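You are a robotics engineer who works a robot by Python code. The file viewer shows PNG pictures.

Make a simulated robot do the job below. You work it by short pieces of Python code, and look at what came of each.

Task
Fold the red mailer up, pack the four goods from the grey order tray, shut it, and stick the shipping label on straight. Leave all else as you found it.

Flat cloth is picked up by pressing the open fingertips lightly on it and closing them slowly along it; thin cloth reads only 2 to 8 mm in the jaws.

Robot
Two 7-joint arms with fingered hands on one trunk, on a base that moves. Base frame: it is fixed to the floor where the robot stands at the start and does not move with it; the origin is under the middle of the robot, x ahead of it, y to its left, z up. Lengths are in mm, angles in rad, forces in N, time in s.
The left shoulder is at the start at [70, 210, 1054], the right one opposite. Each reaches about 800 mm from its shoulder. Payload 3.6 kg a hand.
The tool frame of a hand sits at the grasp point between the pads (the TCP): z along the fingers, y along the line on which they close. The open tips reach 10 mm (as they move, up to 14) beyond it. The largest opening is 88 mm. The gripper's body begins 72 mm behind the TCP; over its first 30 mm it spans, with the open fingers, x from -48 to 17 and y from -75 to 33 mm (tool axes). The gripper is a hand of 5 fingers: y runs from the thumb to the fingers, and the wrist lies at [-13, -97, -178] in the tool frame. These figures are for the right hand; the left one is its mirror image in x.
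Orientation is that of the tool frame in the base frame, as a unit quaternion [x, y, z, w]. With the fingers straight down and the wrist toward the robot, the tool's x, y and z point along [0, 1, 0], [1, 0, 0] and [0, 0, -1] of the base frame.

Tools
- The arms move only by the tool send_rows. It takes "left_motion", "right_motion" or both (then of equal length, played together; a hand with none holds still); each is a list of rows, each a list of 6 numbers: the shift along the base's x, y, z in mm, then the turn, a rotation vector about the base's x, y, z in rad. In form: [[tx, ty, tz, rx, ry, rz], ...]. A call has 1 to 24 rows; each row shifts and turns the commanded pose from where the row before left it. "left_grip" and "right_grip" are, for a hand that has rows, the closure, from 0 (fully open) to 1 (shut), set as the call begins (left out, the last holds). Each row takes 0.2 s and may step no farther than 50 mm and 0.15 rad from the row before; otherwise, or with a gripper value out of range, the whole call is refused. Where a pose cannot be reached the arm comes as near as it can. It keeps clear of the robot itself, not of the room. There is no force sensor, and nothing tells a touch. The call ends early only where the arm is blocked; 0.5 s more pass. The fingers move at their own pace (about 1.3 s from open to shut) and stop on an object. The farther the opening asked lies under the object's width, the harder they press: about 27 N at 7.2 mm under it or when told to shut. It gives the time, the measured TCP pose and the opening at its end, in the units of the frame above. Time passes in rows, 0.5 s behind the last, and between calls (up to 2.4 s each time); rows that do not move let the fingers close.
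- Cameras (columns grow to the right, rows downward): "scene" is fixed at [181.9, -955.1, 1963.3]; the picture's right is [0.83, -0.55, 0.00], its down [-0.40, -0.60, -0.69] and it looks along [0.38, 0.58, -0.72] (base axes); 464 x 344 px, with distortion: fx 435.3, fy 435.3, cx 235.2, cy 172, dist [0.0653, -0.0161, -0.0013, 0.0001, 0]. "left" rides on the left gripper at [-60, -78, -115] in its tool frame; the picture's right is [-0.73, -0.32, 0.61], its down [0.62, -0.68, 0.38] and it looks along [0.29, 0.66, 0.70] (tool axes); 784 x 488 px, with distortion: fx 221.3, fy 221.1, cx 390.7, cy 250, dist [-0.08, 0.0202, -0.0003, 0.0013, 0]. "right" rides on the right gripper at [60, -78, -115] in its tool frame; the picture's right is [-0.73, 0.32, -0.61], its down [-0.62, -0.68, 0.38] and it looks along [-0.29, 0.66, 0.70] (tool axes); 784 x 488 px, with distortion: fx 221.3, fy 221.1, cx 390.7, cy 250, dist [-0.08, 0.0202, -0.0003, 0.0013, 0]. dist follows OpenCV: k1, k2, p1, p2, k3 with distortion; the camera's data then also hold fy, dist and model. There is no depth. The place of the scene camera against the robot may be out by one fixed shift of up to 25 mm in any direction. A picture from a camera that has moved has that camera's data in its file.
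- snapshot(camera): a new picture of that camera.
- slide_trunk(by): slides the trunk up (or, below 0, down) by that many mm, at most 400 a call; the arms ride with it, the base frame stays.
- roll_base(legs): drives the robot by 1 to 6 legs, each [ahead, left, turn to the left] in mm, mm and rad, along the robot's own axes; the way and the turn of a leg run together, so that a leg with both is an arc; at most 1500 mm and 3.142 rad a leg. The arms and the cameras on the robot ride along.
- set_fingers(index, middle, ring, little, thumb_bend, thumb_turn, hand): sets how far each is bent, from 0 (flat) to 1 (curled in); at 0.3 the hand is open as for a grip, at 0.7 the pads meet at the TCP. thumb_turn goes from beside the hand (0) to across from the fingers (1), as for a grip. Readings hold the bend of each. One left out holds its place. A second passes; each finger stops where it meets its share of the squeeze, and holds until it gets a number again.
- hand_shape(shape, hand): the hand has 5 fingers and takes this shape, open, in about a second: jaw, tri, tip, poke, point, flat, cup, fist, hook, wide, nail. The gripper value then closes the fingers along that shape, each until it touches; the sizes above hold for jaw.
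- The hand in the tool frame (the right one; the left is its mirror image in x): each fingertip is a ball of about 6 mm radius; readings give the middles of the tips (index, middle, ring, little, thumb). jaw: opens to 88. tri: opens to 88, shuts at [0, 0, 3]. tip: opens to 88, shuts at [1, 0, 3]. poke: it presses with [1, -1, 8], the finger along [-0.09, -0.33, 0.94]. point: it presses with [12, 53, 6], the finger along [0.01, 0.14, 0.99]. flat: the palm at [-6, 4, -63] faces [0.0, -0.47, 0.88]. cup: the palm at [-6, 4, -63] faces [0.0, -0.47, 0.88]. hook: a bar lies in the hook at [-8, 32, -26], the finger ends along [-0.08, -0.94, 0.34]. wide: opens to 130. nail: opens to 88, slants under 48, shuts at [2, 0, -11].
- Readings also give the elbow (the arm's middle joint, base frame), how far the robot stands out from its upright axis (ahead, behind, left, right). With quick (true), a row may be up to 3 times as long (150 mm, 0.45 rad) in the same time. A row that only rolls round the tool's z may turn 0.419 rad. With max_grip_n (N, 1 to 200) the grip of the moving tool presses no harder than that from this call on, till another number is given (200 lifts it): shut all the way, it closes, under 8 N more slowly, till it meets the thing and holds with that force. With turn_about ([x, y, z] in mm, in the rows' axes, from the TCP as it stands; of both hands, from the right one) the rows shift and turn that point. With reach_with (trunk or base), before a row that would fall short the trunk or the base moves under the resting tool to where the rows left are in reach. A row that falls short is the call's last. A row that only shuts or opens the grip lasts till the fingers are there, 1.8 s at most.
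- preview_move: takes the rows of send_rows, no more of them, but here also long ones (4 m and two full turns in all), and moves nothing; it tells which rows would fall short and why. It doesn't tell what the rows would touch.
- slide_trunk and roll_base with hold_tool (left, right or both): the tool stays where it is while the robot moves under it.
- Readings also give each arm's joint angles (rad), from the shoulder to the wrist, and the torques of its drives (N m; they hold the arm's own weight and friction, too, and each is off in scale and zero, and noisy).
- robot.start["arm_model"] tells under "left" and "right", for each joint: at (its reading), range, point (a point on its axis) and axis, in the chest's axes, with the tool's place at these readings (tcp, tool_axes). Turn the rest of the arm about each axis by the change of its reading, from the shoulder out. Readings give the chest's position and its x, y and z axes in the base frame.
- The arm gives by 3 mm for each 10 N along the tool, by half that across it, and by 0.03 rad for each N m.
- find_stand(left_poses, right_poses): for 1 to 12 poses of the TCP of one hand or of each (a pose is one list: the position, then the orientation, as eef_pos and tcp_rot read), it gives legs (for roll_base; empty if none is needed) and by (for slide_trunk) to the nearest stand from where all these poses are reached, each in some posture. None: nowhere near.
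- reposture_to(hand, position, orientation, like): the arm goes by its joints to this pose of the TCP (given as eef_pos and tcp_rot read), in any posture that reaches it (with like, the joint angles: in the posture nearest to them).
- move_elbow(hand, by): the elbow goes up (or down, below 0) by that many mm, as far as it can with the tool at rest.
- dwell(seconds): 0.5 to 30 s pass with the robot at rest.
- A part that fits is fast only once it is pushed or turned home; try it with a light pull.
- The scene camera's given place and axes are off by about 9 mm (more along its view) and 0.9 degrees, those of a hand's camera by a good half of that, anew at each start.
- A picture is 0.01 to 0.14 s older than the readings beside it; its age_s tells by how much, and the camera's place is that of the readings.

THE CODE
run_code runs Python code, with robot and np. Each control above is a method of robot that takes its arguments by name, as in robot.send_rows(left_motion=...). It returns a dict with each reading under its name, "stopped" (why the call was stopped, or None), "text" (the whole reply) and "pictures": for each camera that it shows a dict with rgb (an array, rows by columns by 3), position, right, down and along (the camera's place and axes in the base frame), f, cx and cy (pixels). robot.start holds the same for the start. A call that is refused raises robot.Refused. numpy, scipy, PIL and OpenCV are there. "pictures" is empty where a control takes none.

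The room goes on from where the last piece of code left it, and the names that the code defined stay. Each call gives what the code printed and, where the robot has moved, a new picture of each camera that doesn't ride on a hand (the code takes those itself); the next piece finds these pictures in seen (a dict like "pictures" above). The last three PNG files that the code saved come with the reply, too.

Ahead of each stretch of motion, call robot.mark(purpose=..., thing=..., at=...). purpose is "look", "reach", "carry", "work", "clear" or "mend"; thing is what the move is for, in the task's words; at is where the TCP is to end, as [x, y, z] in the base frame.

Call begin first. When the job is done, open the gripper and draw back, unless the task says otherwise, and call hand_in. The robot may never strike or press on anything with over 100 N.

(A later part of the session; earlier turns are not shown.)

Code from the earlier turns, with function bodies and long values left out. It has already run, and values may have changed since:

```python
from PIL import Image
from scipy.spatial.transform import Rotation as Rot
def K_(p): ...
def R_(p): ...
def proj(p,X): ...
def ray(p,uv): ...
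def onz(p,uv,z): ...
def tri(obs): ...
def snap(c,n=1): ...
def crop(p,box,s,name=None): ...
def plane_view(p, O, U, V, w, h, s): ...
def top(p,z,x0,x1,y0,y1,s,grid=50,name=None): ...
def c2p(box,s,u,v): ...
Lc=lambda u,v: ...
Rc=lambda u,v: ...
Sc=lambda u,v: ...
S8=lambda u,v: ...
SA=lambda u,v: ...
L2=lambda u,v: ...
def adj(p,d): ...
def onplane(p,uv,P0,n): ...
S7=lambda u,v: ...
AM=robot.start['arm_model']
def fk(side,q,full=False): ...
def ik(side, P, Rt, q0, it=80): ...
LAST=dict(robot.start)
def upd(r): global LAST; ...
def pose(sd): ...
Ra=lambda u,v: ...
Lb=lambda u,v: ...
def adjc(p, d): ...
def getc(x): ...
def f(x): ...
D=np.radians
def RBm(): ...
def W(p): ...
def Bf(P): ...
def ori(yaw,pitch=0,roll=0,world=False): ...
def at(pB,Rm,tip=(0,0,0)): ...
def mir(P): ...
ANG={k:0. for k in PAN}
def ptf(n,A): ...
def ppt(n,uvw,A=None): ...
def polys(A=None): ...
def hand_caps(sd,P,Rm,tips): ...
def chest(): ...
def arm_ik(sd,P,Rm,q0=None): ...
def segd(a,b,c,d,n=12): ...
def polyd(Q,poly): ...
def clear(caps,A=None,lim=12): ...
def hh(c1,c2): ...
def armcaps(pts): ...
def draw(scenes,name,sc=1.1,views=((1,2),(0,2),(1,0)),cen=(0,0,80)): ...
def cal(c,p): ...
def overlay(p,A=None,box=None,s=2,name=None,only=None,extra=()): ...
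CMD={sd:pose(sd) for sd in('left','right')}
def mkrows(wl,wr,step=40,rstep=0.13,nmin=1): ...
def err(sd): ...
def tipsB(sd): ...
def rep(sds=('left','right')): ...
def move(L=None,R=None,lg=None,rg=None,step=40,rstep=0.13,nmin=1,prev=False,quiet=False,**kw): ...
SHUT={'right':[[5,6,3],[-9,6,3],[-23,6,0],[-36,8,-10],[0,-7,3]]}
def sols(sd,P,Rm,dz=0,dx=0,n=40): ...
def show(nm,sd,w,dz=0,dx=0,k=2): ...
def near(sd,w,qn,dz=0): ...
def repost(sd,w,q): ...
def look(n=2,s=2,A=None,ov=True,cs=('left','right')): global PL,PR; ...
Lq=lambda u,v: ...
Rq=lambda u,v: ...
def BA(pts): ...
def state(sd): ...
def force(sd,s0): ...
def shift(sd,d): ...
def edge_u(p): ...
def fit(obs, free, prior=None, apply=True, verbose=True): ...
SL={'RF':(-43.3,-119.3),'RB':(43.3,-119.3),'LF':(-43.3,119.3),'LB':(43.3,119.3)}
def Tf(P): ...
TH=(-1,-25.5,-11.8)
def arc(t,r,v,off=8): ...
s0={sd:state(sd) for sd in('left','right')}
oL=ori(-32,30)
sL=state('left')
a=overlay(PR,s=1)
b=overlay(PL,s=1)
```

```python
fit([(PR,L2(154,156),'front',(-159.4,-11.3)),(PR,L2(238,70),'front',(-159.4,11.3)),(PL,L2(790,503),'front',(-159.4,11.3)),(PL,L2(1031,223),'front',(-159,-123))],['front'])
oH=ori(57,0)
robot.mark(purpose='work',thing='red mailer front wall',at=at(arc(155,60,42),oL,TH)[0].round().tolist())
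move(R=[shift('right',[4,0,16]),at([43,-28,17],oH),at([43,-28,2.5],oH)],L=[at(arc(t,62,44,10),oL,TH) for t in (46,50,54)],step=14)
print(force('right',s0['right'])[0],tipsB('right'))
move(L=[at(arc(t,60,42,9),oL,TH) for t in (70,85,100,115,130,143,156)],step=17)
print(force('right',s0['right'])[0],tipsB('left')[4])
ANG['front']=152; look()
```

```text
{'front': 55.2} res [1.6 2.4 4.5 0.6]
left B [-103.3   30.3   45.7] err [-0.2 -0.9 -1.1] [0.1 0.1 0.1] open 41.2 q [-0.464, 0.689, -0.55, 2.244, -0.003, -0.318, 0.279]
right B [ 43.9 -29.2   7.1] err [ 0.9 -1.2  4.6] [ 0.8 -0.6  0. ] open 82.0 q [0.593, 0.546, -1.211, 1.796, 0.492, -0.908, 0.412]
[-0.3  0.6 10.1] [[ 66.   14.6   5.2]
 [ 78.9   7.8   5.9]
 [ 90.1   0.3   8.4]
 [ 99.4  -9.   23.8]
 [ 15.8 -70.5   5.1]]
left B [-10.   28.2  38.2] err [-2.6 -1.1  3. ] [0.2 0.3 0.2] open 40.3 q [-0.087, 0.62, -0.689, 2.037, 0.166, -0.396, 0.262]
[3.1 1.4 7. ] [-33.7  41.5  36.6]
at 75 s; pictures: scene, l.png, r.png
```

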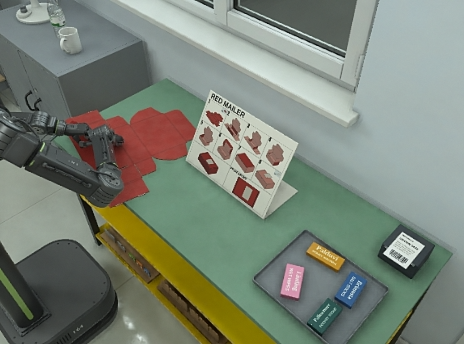

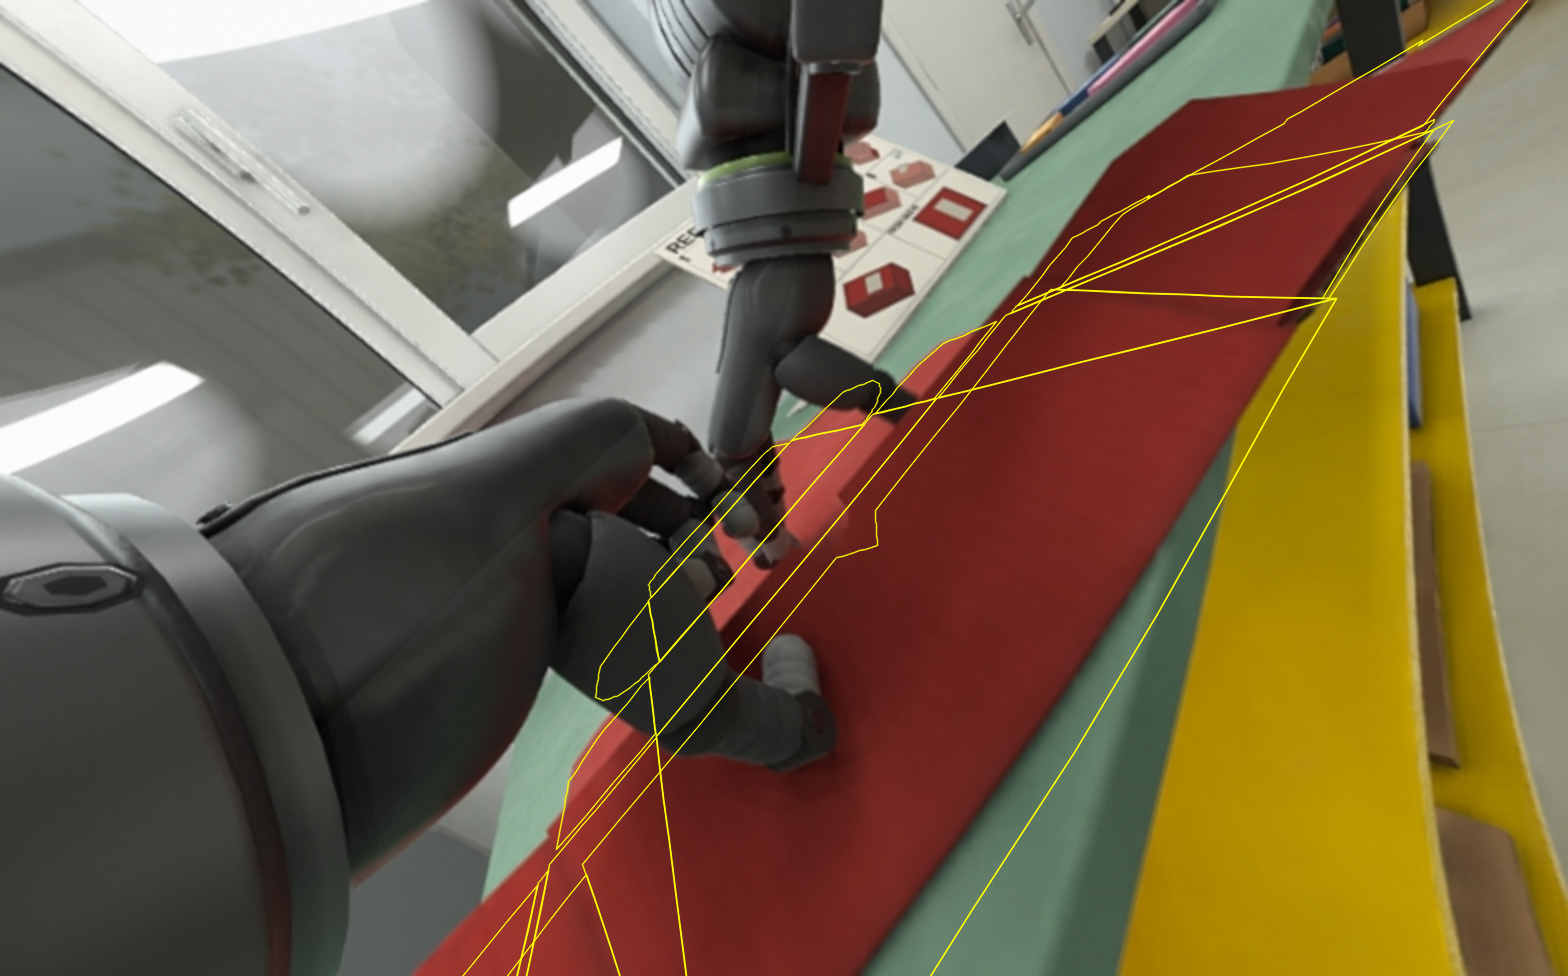

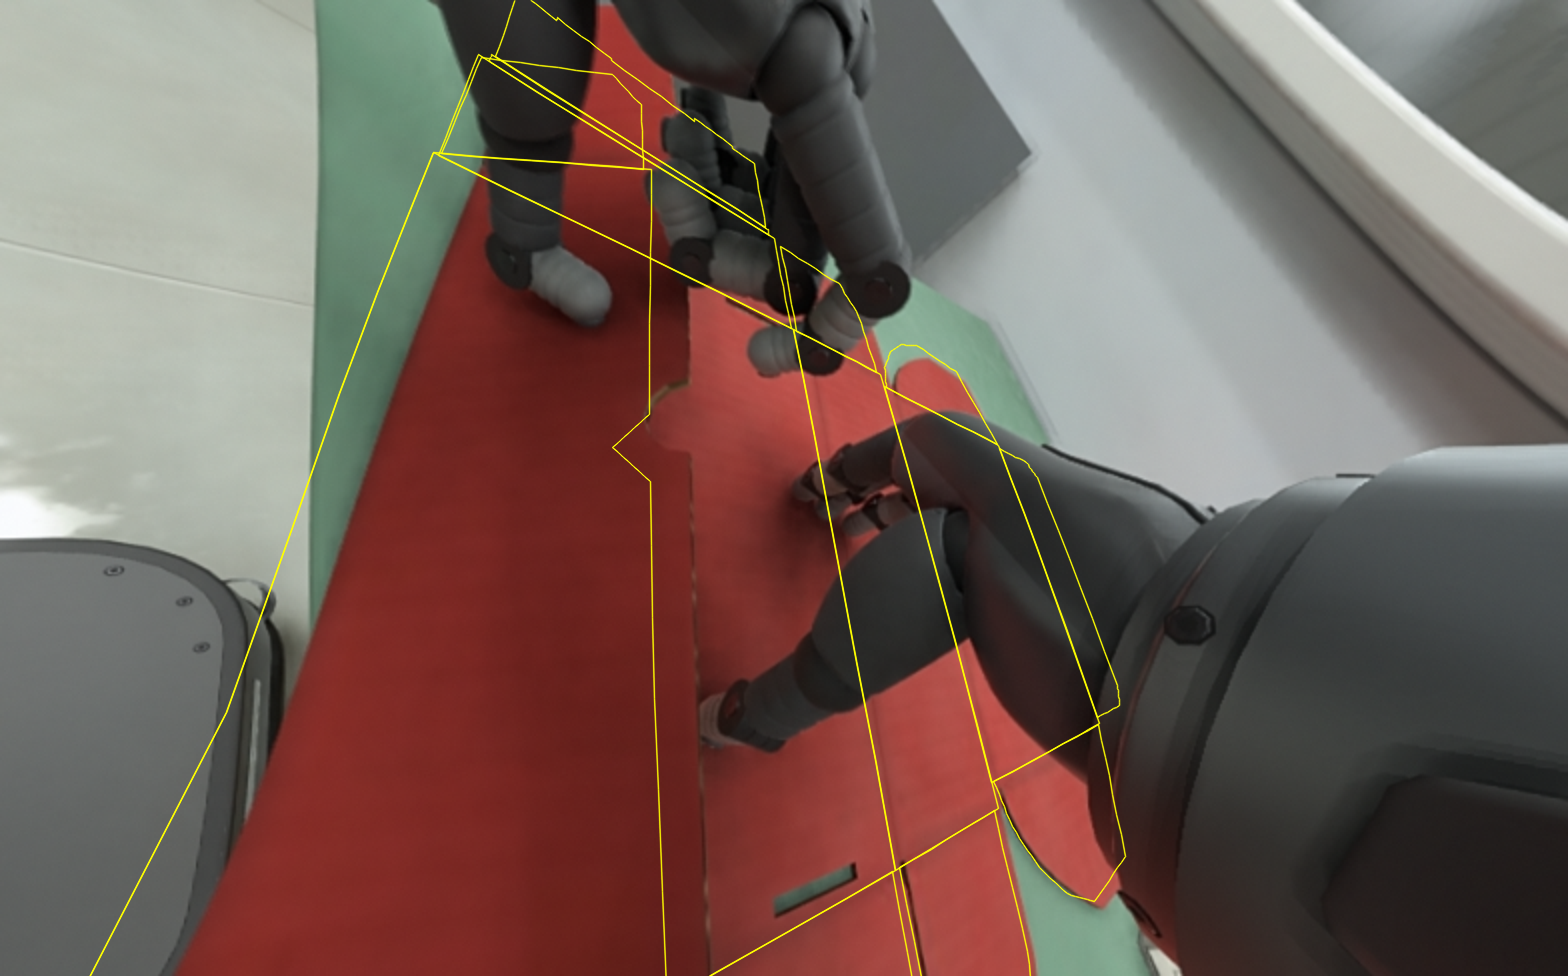

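```python
fit([(PR,L2(815,889),'base',SL['RB']),(PR,L2(690,452),'front',(-159.4,-11.3,-3)),(PR,L2(687,383),'front',(-159.4,11.3,-3)),(PL,L2(839,495),'front',(-159.4,-11.3,-3)),(PL,L2(1025,277),'front',(-159,-123,-3)),(PL,L2(547,834),'front',(-159,123,-3)),(PR,L2(1102,908),'duR',(229,-183)),(PR,L2(902,862),'base',(83.5,-124)),(PL,L2(1283,322),'base',(-83.5,-124)),(PL,L2(1192,100),'eFR',(-141,-200,-3)),(PR,L2(926,358),'duL',(229,184))],['x','y','th','front'])
overlay(PL,name='l.png',s=1); overlay(PR,name='r.png',s=1);
print(Tf(W([[0,0,0],[-83,124,0],[-83,-124,0],[-82,-204,0],[-76,-287,0],[-76,287,0],[76,287,0]])),tipsB('left')[4],tipsB('right'))
```

```text
{'x': 430.0, 'y': 429.7, 'th': -2.2, 'front': 144.6} res [ 4.6  1.9  2.5  0.7  2.   2.4  0.8  1.6  3.9 29.9  3.2]
[[  96.  -239.8]
 [  46.2  -99.1]
 [ -15.  -339.4]
 [ -33.8 -417.2]
 [ -48.5 -499.1]
 [  93.3   57.1]
 [ 240.6   19.5]] [-46.6  36.   36.6] [[ 53.8  13.4   4.7]
 [ 70.1   9.    5.8]
 [ 78.4  -0.    8. ]
 [ 88.1  -8.9  23.3]
 [  9.6 -74.    4.1]]
at 75 s; pictures: l.png, r.png
```

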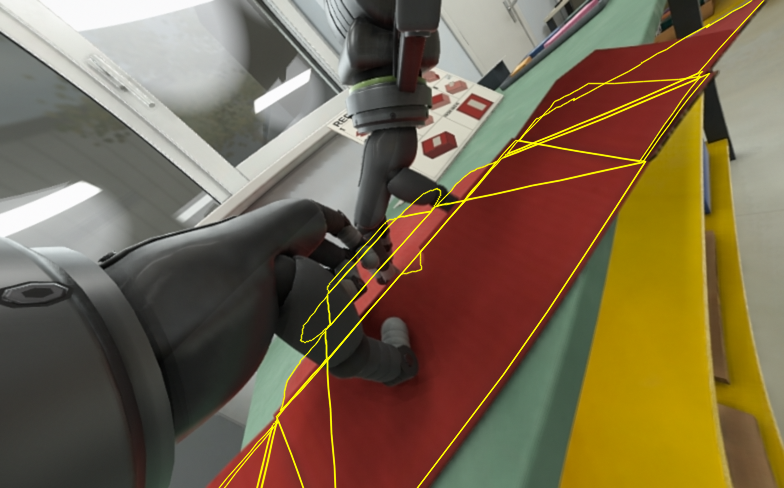

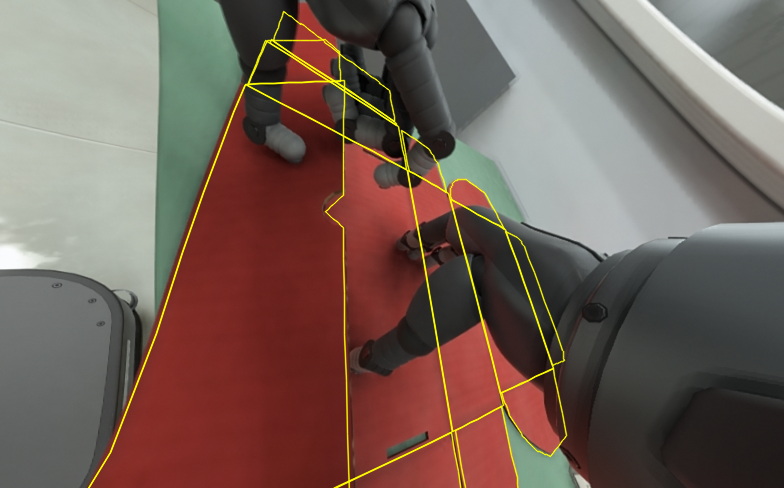

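```python
print(arc(144.6,51,36,9),Bf(CMD['left'][0]+CMD['left'][1]@TH))
move(L=[at(arc(160,55,35,9),oL,TH)],step=6)
ANG['front']=155; look(cs=()); P155=(PL,PR); a=overlay(PR,s=1); b=overlay(PL,s=1); Image.fromarray(np.hstack([a,b])).save('a.png')
upd(robot.dwell(seconds=1.0))
move(L=[at(arc(t,63,36,10),oL,TH) for t in (140,122,104,86,72)],step=20)
ANG['front']=85; look()
```

```text
[np.float64(-47.14201296892785), 36, np.float64(36.87948995103362)] [-45.306  36.547  32.626]
left B [-12.6  22.5  35. ] err [-3.1 -0.7  5.2] [0.1 0.7 0.1] open 41.6 q [-0.042, 0.609, -0.712, 1.997, 0.185, -0.394, 0.257]
left B [-85.7  22.6  57.7] err [ 1.3 -1.6 -1.7] [0.1 0.3 0.1] open 40.6 q [-0.325, 0.703, -0.604, 2.236, 0.031, -0.389, 0.325]
at 84 s; pictures: scene, a.png, l.png, r.png
```

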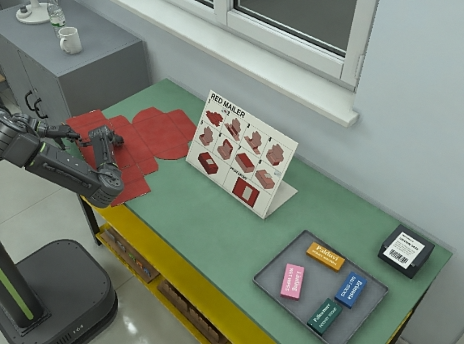

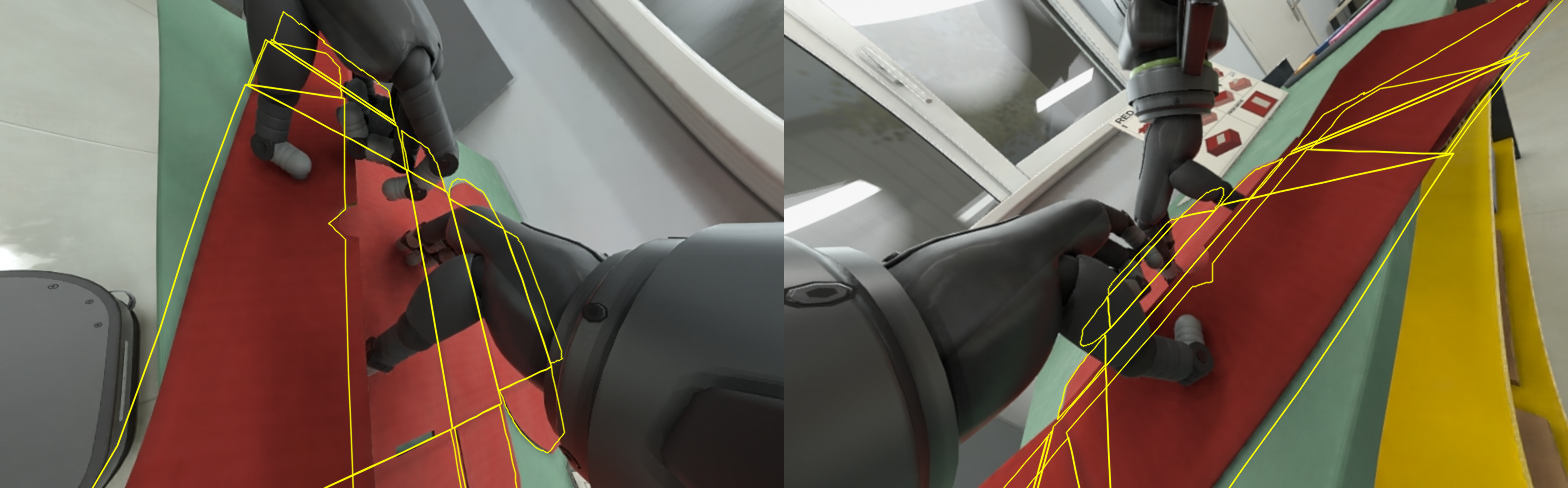

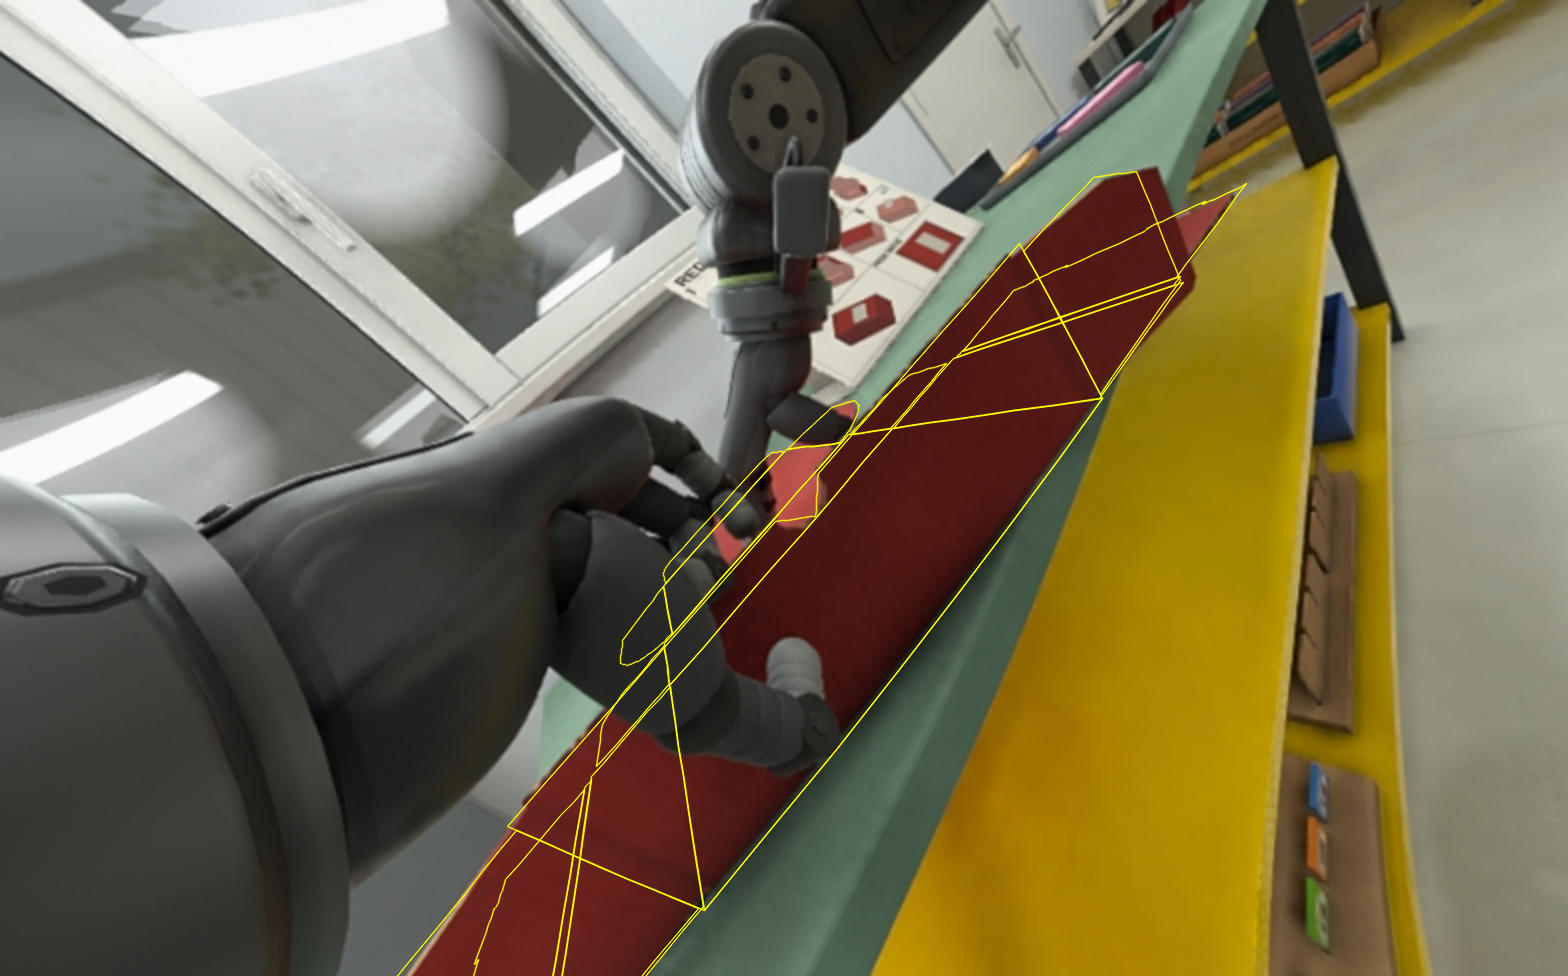

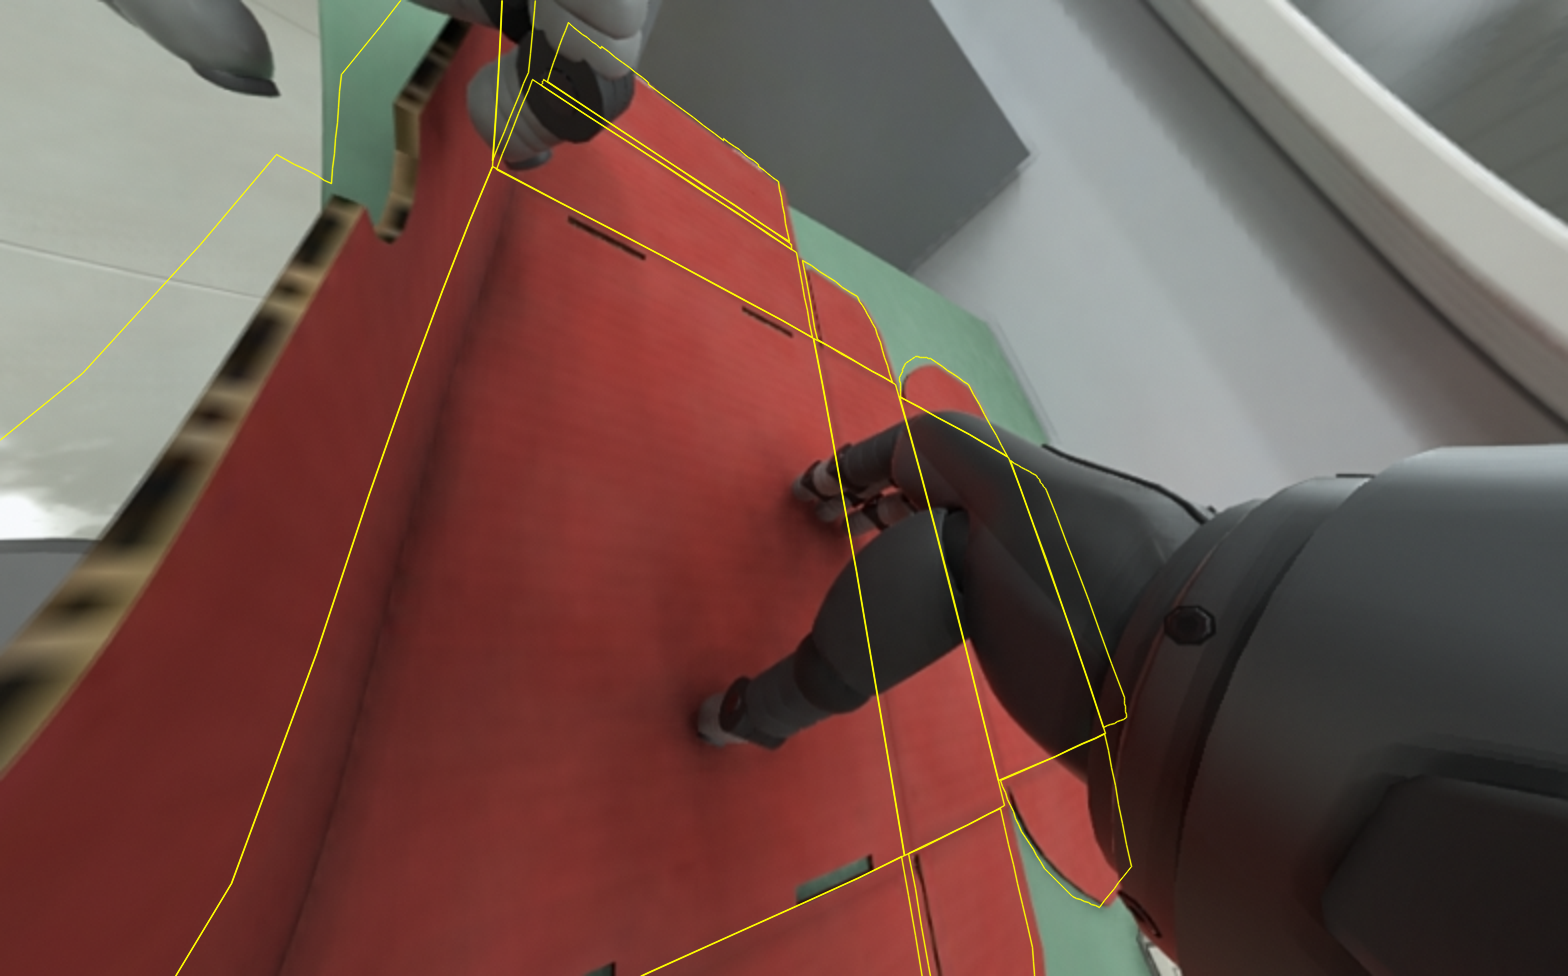

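```python
fit([(PR,L2(834,881),'base',SL['RB']),(PR,L2(606,238),'base',SL['LF']),(PR,L2(767,322),'base',SL['LB']),(PR,L2(364,207),'front',(-159.4,-11.3)),(PR,L2(420,110),'front',(-159.4,11.3)),(PL,L2(777,522),'front',(-159.4,11.3,-3)),(PL,L2(1017,249),'front',(-159,-123,-3)),(PL,L2(524,803),'front',(-159,123,-3)),(PR,L2(1108,906),'duR',(229,-183)),(PR,L2(913,856),'base',(83.5,-124)),(PL,L2(1157,167),'eFR',(-141,-200,-3)),(PL,L2(1197,280),'eFR',(-87,-200,-3)),(PR,L2(928,365),'duL',(229,184)),(PL,L2(1240,186),'inR',(-76,-286.5))],['x','y','th','front','eFR'])
print(Tf(W([[0,0,0],[-83,124,0],[-83,-124,0],[-82,-204,0],[-76,-287,0],[-76,287,0],[76,287,0],[288,-183,0],[391,-110,0]])),tipsB('left')[4],tipsB('right'))
PS=cal('scene',snap('scene',3)); overlay(PS,box=(20,80,230,240),s=6,name='a.png');
c,A=chest(); print('shoulders',Bf(c+A@[69,210,0]),Bf(c+A@[69,-210,0]))
```

```text
{'x': 435.3, 'y': 427.6, 'th': -2.6, 'front': 87.0, 'eFR': -5.8} res [2.1 1.  0.6 0.5 2.9 4.3 3.6 2.6 2.4 0.9 4.  3.  4.1 1.7]
[[ 100.7 -243. ]
 [  51.8 -102. ]
 [ -10.9 -341.9]
 [ -30.2 -419.6]
 [ -45.4 -501.4]
 [  99.9   53.9]
 [ 246.9   15.4]
 [ 333.  -492.9]
 [ 451.2 -448.4]] [-116.7   35.9   54.4] [[ 47.8  15.9   7.5]
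 [ 61.    9.5   7.6]
 [ 72.6   2.7  10.7]
 [ 82.3  -6.1  26.1]
 [  2.7 -72.5   6. ]]
shoulders [-388.133   97.493  441.07 ] [-283.238 -309.212  440.986]
at 86 s; pictures: a.png
```

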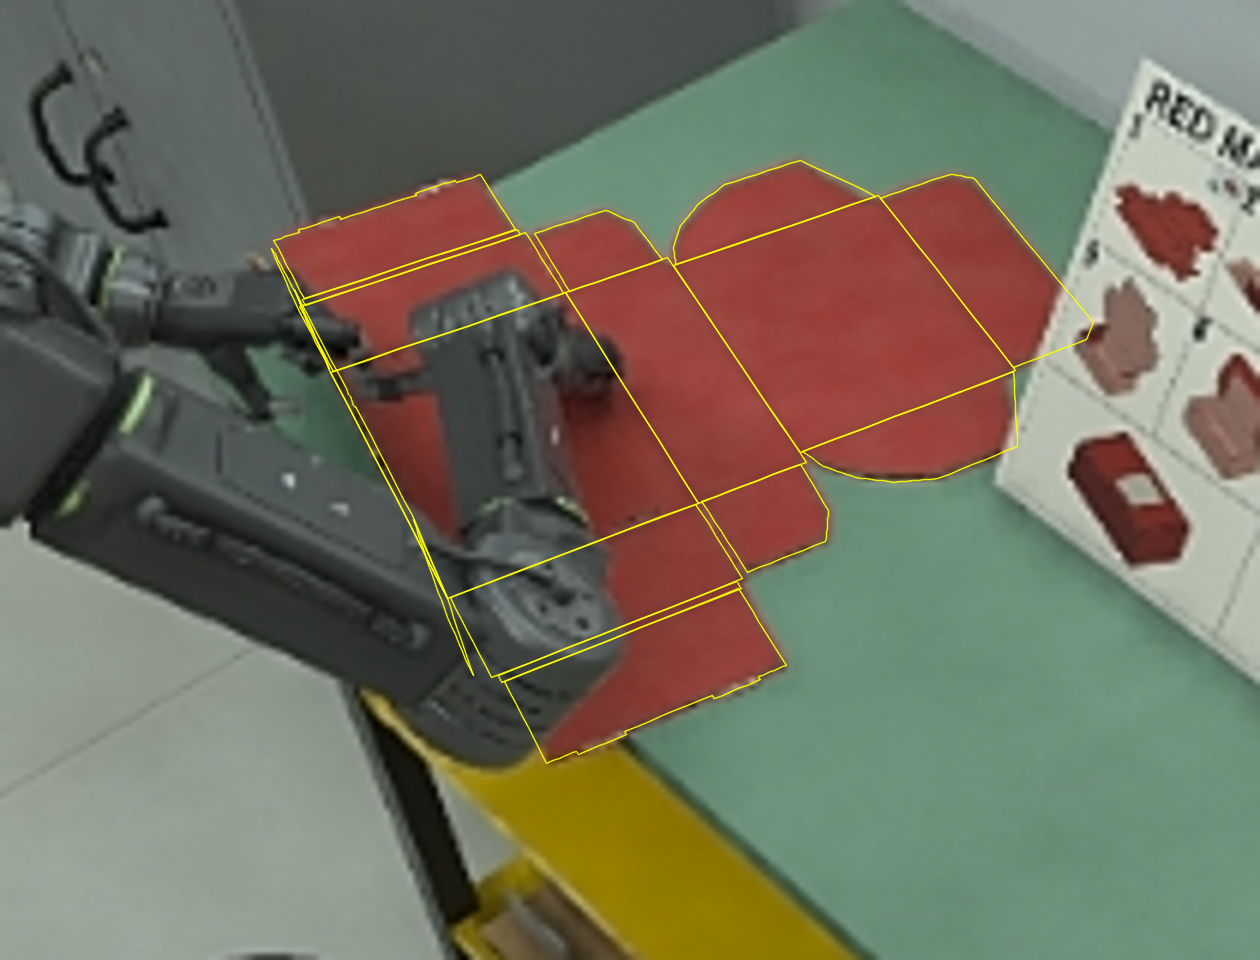

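```python
AX=np.array([0,.6,.8]); NX=np.array([0,-.8,.6])
def side(sd,rho,slope=10,yaw=0):
    # hand axis pointing inward across the box; rho 0 palm up, 90 palm to the robot, 180 palm down; yaw>0 points it backward
    sg=1 if sd=='right' else -1
    a=np.array([np.sin(D(yaw))*np.cos(D(slope)),sg*np.cos(D(yaw))*np.cos(D(slope)),-np.sin(D(slope))])
    up=np.array([0,0,1.])-a*a[2]; up/=np.linalg.norm(up); fw=np.cross(up,a)*sg
    n=up*np.cos(D(rho))+fw*np.sin(D(rho)); x=np.cross(a,n)
    return RBm()@np.c_[x,a,n]@np.array([[1,0,0],AX,NX])
def barc(t,r,v,off=9): return [83.5+r*np.cos(D(t))+off*np.sin(D(t)),v,r*np.sin(D(t))-off*np.cos(D(t))]
TI=(4.5,38,4)
def chain(sd,ws,dz=0,dx=0,dy=0,q=None,pr=True):
    c,A=chest(); c=c+[0,0,dz]+A[:,0]*dx+A[:,1]*dy; q=LAST[sd+'_joint angles'] if q is None else q; rg=np.array(AM[sd]['range']); out=[]
    for w in ws:
        q,ep,er=ik(sd,A.T@(w[0]-c),A.T@w[1],q); pp=fk(sd,q,True)[2]@A.T+c; mg=np.minimum(q-rg[:,0],rg[:,1]-q).min(); out.append((q,ep,er,mg))
        if pr: print(q.round(2),'err',round(ep,1),round(er,3),'mg',round(mg,2),'elb',Tf(pp[3])[0].round(),pp[3][2].round(),'wr',Tf(pp[5])[0].round(),pp[5][2].round())
    return out
plan=[([140,-230,60],40,8,5),([140,-105,60],40,8,5),(barc(60,66,-105),70,10,3),(barc(90,66,-105),105,12,0),(barc(120,66,-105),135,18,0),(barc(148,66,-105),165,24,0)]
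ws=[at(p,side('right',r_,s_,y_),TI) for p,r_,s_,y_ in plan]
for dz in(0,-100):
    print('dz',dz); chain('right',[at([60,-200,110],side('right',120,20,20),TI)]+ws,dz)
tipsC=[[4.5,38,4],[-9,39,5],[-23,38,2],[-36,38,-12],[38,-5,-50]]
sc=[]
for i,t in((1,0),(3,90),(5,148)):
    A_=dict(ANG,back=t,lid=-25 if t>140 else 0); cR=hand_caps('right',*ws[i],tipsC); cL=hand_caps('left',*at([-38,-20,0],ori(-15),(0,0,9)),SHUT['left'])
    print(t,clear(cR,A_,6),clear(cL,A_,3),hh(cL,cR)); sc.append((A_,[cL,cR]))
draw(sc,'a.png',sc=0.9,cen=(30,-100,100))
```

```text
dz 0
[-0.2   1.11 -0.39  1.89  2.41 -0.45 -0.62] err 0.0 0.0 mg 0.45 elb [-255. -740.] 1055.0 wr [  -8. -636.] 937.0
[ 0.39  0.84 -0.8   1.01  2.72 -1.2   0.33] err 0.0 0.0 mg 0.15 elb [-150. -686.] 1007.0 wr [  90. -710.] 843.0
[ 0.45  0.69 -0.88  1.15  2.63 -0.91  0.41] err 0.0 0.0 mg 0.23 elb [-127. -648.] 985.0 wr [ 122. -589.] 843.0
[ 0.41  0.66 -0.81  1.14  2.5  -0.96 -0.06] err 0.0 0.0 mg 0.36 elb [-131. -642.] 978.0 wr [ 121. -590.] 839.0
[ 0.35  0.7  -0.73  1.28  2.36 -0.95 -0.54] err 0.0 0.0 mg 0.46 elb [-147. -653.] 979.0 wr [ 112. -587.] 860.0
[ 0.26  0.77 -0.69  1.5   2.19 -0.84 -0.89] err 0.0 0.0 mg 0.58 elb [-170. -671.] 984.0 wr [  88. -574.] 884.0
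[ 0.21  0.8  -0.69  1.62  1.99 -0.77 -1.24] err 0.0 0.0 mg 0.64 elb [-182. -678.] 986.0 wr [  69. -558.] 895.0
dz -100
[-0.22  1.47 -0.32  2.14  2.83 -0.29 -0.73] err 0.0 0.0 mg 0.03 elb [-235. -775.] 1059.0 wr [  -8. -636.] 937.0
[ 0.39  1.1  -0.8   1.42  2.82 -1.02  0.49] err 0.1 0.0 mg 0.04 elb [-174. -735.] 966.0 wr [  90. -710.] 843.0
[ 0.53  0.91 -0.93  1.53  2.66 -0.72  0.63] err 0.0 0.0 mg 0.21 elb [-133. -699.] 934.0 wr [ 122. -589.] 843.0
[ 0.47  0.88 -0.84  1.52  2.52 -0.78  0.19] err 0.0 0.0 mg 0.35 elb [-139. -694.] 923.0 wr [ 121. -590.] 839.0
[ 0.4   0.9  -0.74  1.63  2.37 -0.82 -0.28] err 0.0 0.0 mg 0.49 elb [-151. -699.] 923.0 wr [ 112. -587.] 860.0
[ 0.35  0.96 -0.7   1.8   2.18 -0.74 -0.6 ] err 0.0 0.0 mg 0.67 elb [-166. -712.] 932.0 wr [  88. -574.] 884.0
[ 0.32  0.99 -0.7   1.91  1.96 -0.71 -0.93] err 0.0 0.0 mg 0.6 elb [-174. -717.] 936.0 wr [  69. -558.] 895.0
0 {} {('t0', 'base'): 0, ('t1', 'base'): 0, ('t4', 'base'): 0, ('t4', 'table'): 2} (133, 'f0', 't2')
90 {('t0', 'back'): 3, ('t4', 'duR'): -5} {('t0', 'base'): 0, ('t1', 'base'): 0, ('t4', 'base'): 0, ('t4', 'table'): 2} (113, 'f0', 't0')
148 {('t0', 'back'): 3, ('t4', 'duR'): -3} {('t0', 'base'): 0, ('t1', 'base'): 0, ('t4', 'base'): 0, ('wrist', 'lid'): -1, ('palm', 'lid'): -5, ('f2', 'lid'): 3, ('f3', 'lid'): 0, ('wrist', 'tuck'): -3, ('t4', 'table'): 2} (68, 'f0', 't0')
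at 86 s; pictures: a.png
```

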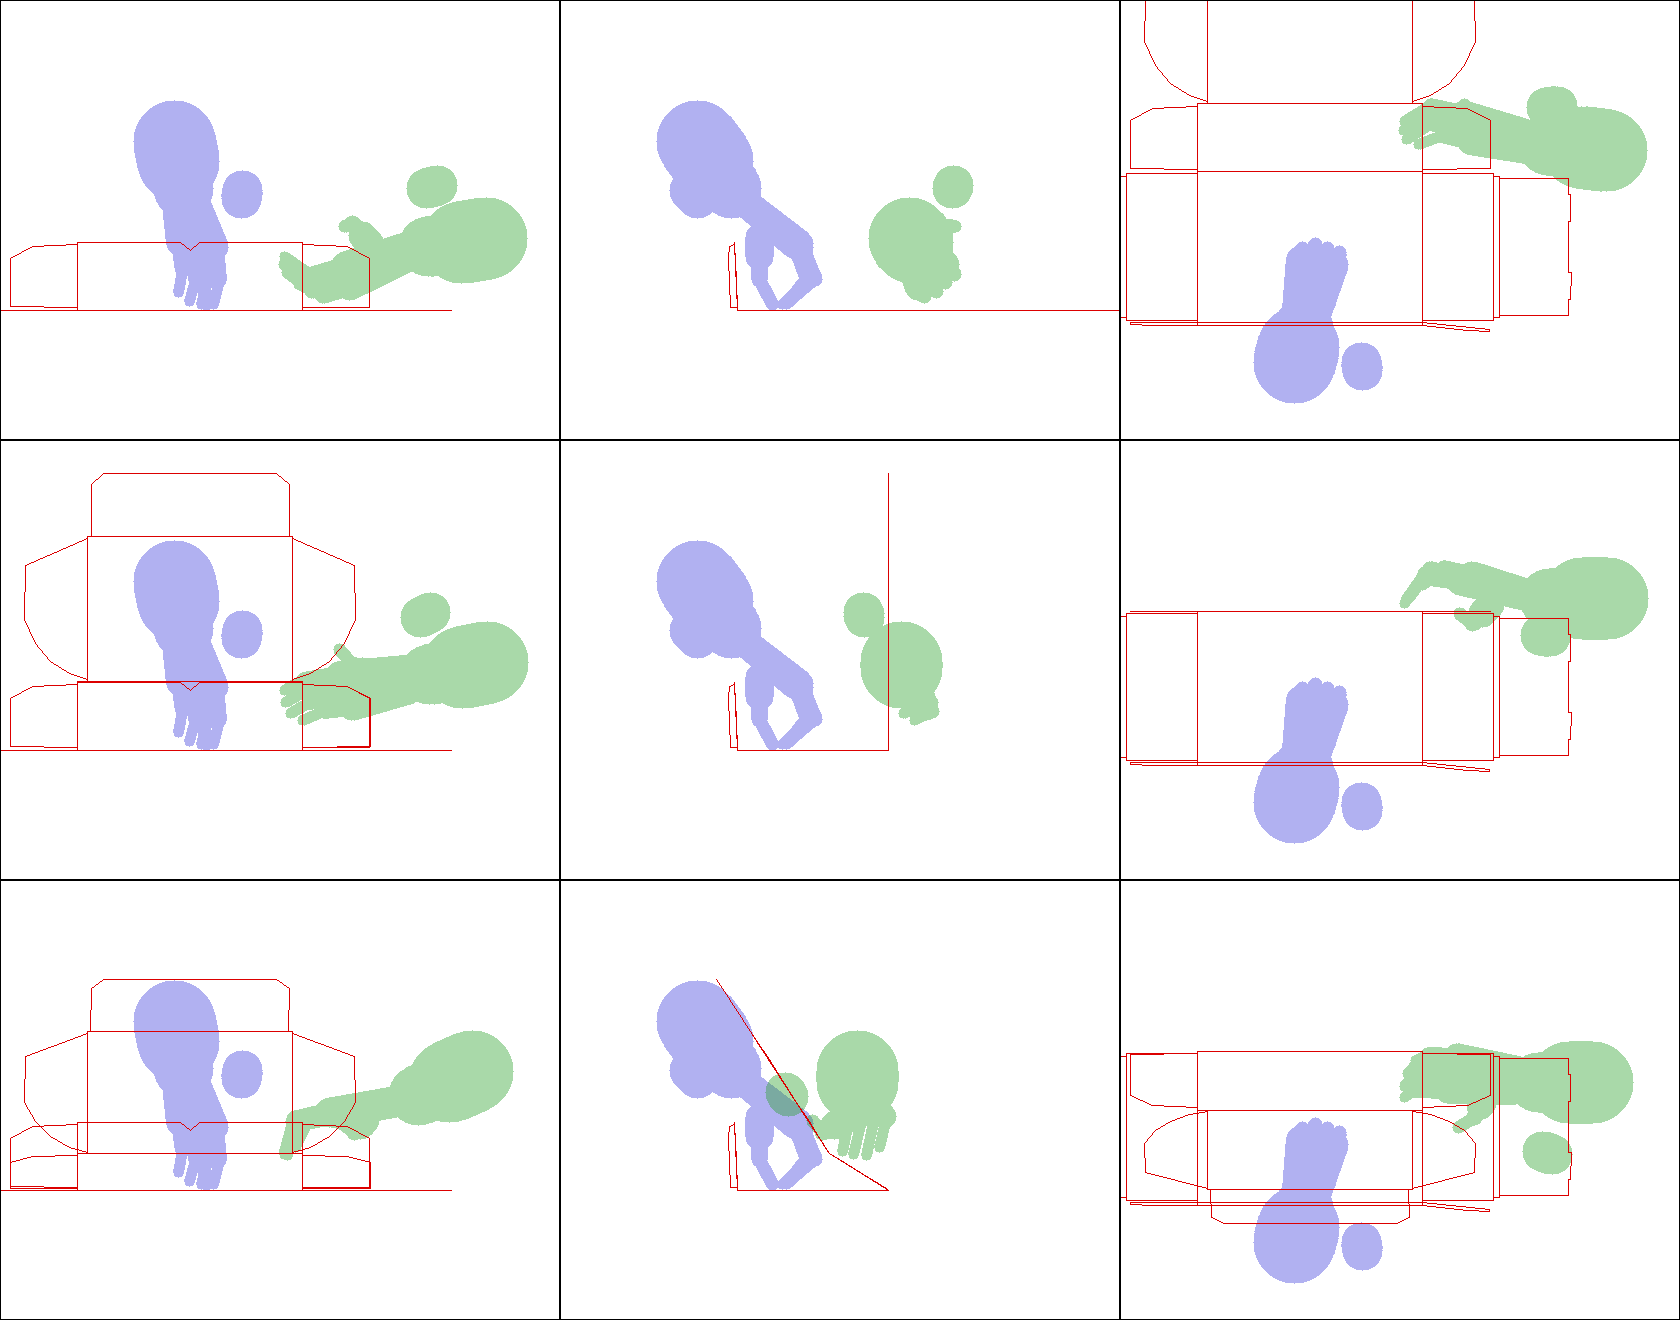

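```python
oP=ori(0,8); pinL=at([-85.5,-32,53],oP)
ax=RBm()[:,0]
def rotabout(w,pB,axis,deg,d=(0,0,0)):
    Q=Rot.from_rotvec(RBm()@np.array(axis,float)*D(deg)).as_matrix(); c=W(pB); return (c+Q@(w[0]-c)+RBm()@np.array(d,float),Q@w[1])
tiltL=rotabout(pinL,[0,124.5,0],[1,0,0],-17,(0,0,8))
chain('left',[at([-85.5,-32,100],oP),pinL,tiltL,at([-38,-20,0],ori(-15),(0,0,9))])
preR=at([140,-238,64],side('right',40,8,5),TI)
WL=[shift('left',[-2,0,22]),at([-95,15,98],ori(-18,18)),at([-87,-20,98],oP)]
WR=[shift('right',[3,-3,35]),at([70,-190,110],side('right',125,25,25),TI),at([125,-238,85],side('right',65,12,8),TI)]
move(L=WL,R=WR,prev=True,rstep=0.148,step=45);
```

```text
[-0.28  0.07 -0.72  2.37 -0.43 -1.36  0.34] err 0.0 0.0 mg 0.05 elb [-313.  -46.] 903.0 wr [-104. -210.] 1026.0
[-0.32  0.12 -0.7   2.24 -0.43 -1.2   0.41] err 0.1 0.0 mg 0.22 elb [-324.  -32.] 906.0 wr [-104. -210.] 979.0
[-0.3   0.21 -0.5   2.43  0.02 -1.23  0.43] err 0.0 0.0 mg 0.09 elb [-316.    0.] 908.0 wr [ -86. -142.] 1019.0
[-0.04  0.2  -0.67  2.    0.01 -1.21  0.21] err 0.0 0.0 mg 0.2 elb [-238.   -6.] 900.0 wr [ -19. -194.] 950.0
15 rows; every row is in reach
left fingertips at the last pose, as now bent (base frame): [[372.0, 409.0, 875.0], [340.0, 418.0, 899.0], [336.0, 433.0, 906.0], [335.0, 443.0, 911.0], [321.0, 411.0, 868.0]]
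right fingertips at the last pose, as now bent (base frame): [[559.0, 186.0, 844.0], [553.0, 187.0, 832.0], [548.0, 182.0, 819.0], [547.0, 165.0, 807.0], [478.0, 149.0, 884.0]]
at 86 s; pictures: scene
```

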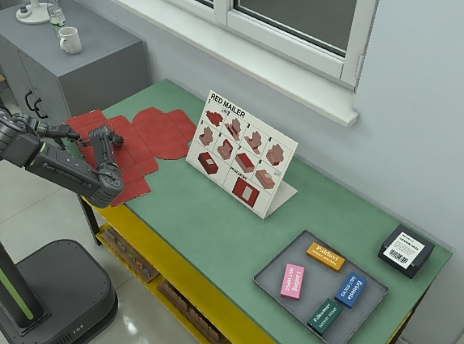

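```python
oP=ori(0,13); WL[-1]=at([-87,-28,98],oP)
robot.mark(purpose='reach',thing='red mailer back wall',at=preR[0].round().tolist())
move(L=WL,R=WR,rstep=0.148,step=45)
upd(robot.hand_shape(shape='jaw',hand='left'))
upd(robot.set_fingers(index=0.38,middle=0.38,ring=0.36,little=0.3,thumb_bend=0.0,thumb_turn=0.0,hand='right'))
print(LAST['right_fingertips'],LAST['right_bend'])
look()
```

```text
left B [-86.3 -28.3  98.3] err [ 0.7 -0.3  0.3] [0.2 0.1 0.1] open 40.6 q [-0.307, 0.161, -0.754, 2.379, -0.478, -1.248, 0.431]
right B [  92.6 -258.3   98.4] err [-2.1 -0.5  0.4] [ 0.1  0.  -0. ] open 81.0 q [0.157, 0.908, -0.503, 1.297, 2.52, -1.056, 0.084]
[[4.8, 41.2, 4.2], [-9.1, 40.8, 3.2], [-22.6, 44.0, 0.2], [-35.6, 47.5, -15.8], [54.4, -60.0, -19.1]] [0.38, 0.38, 0.36, 0.31, 0.14, 0.55]
at 96 s; pictures: scene, l.png, r.png
```

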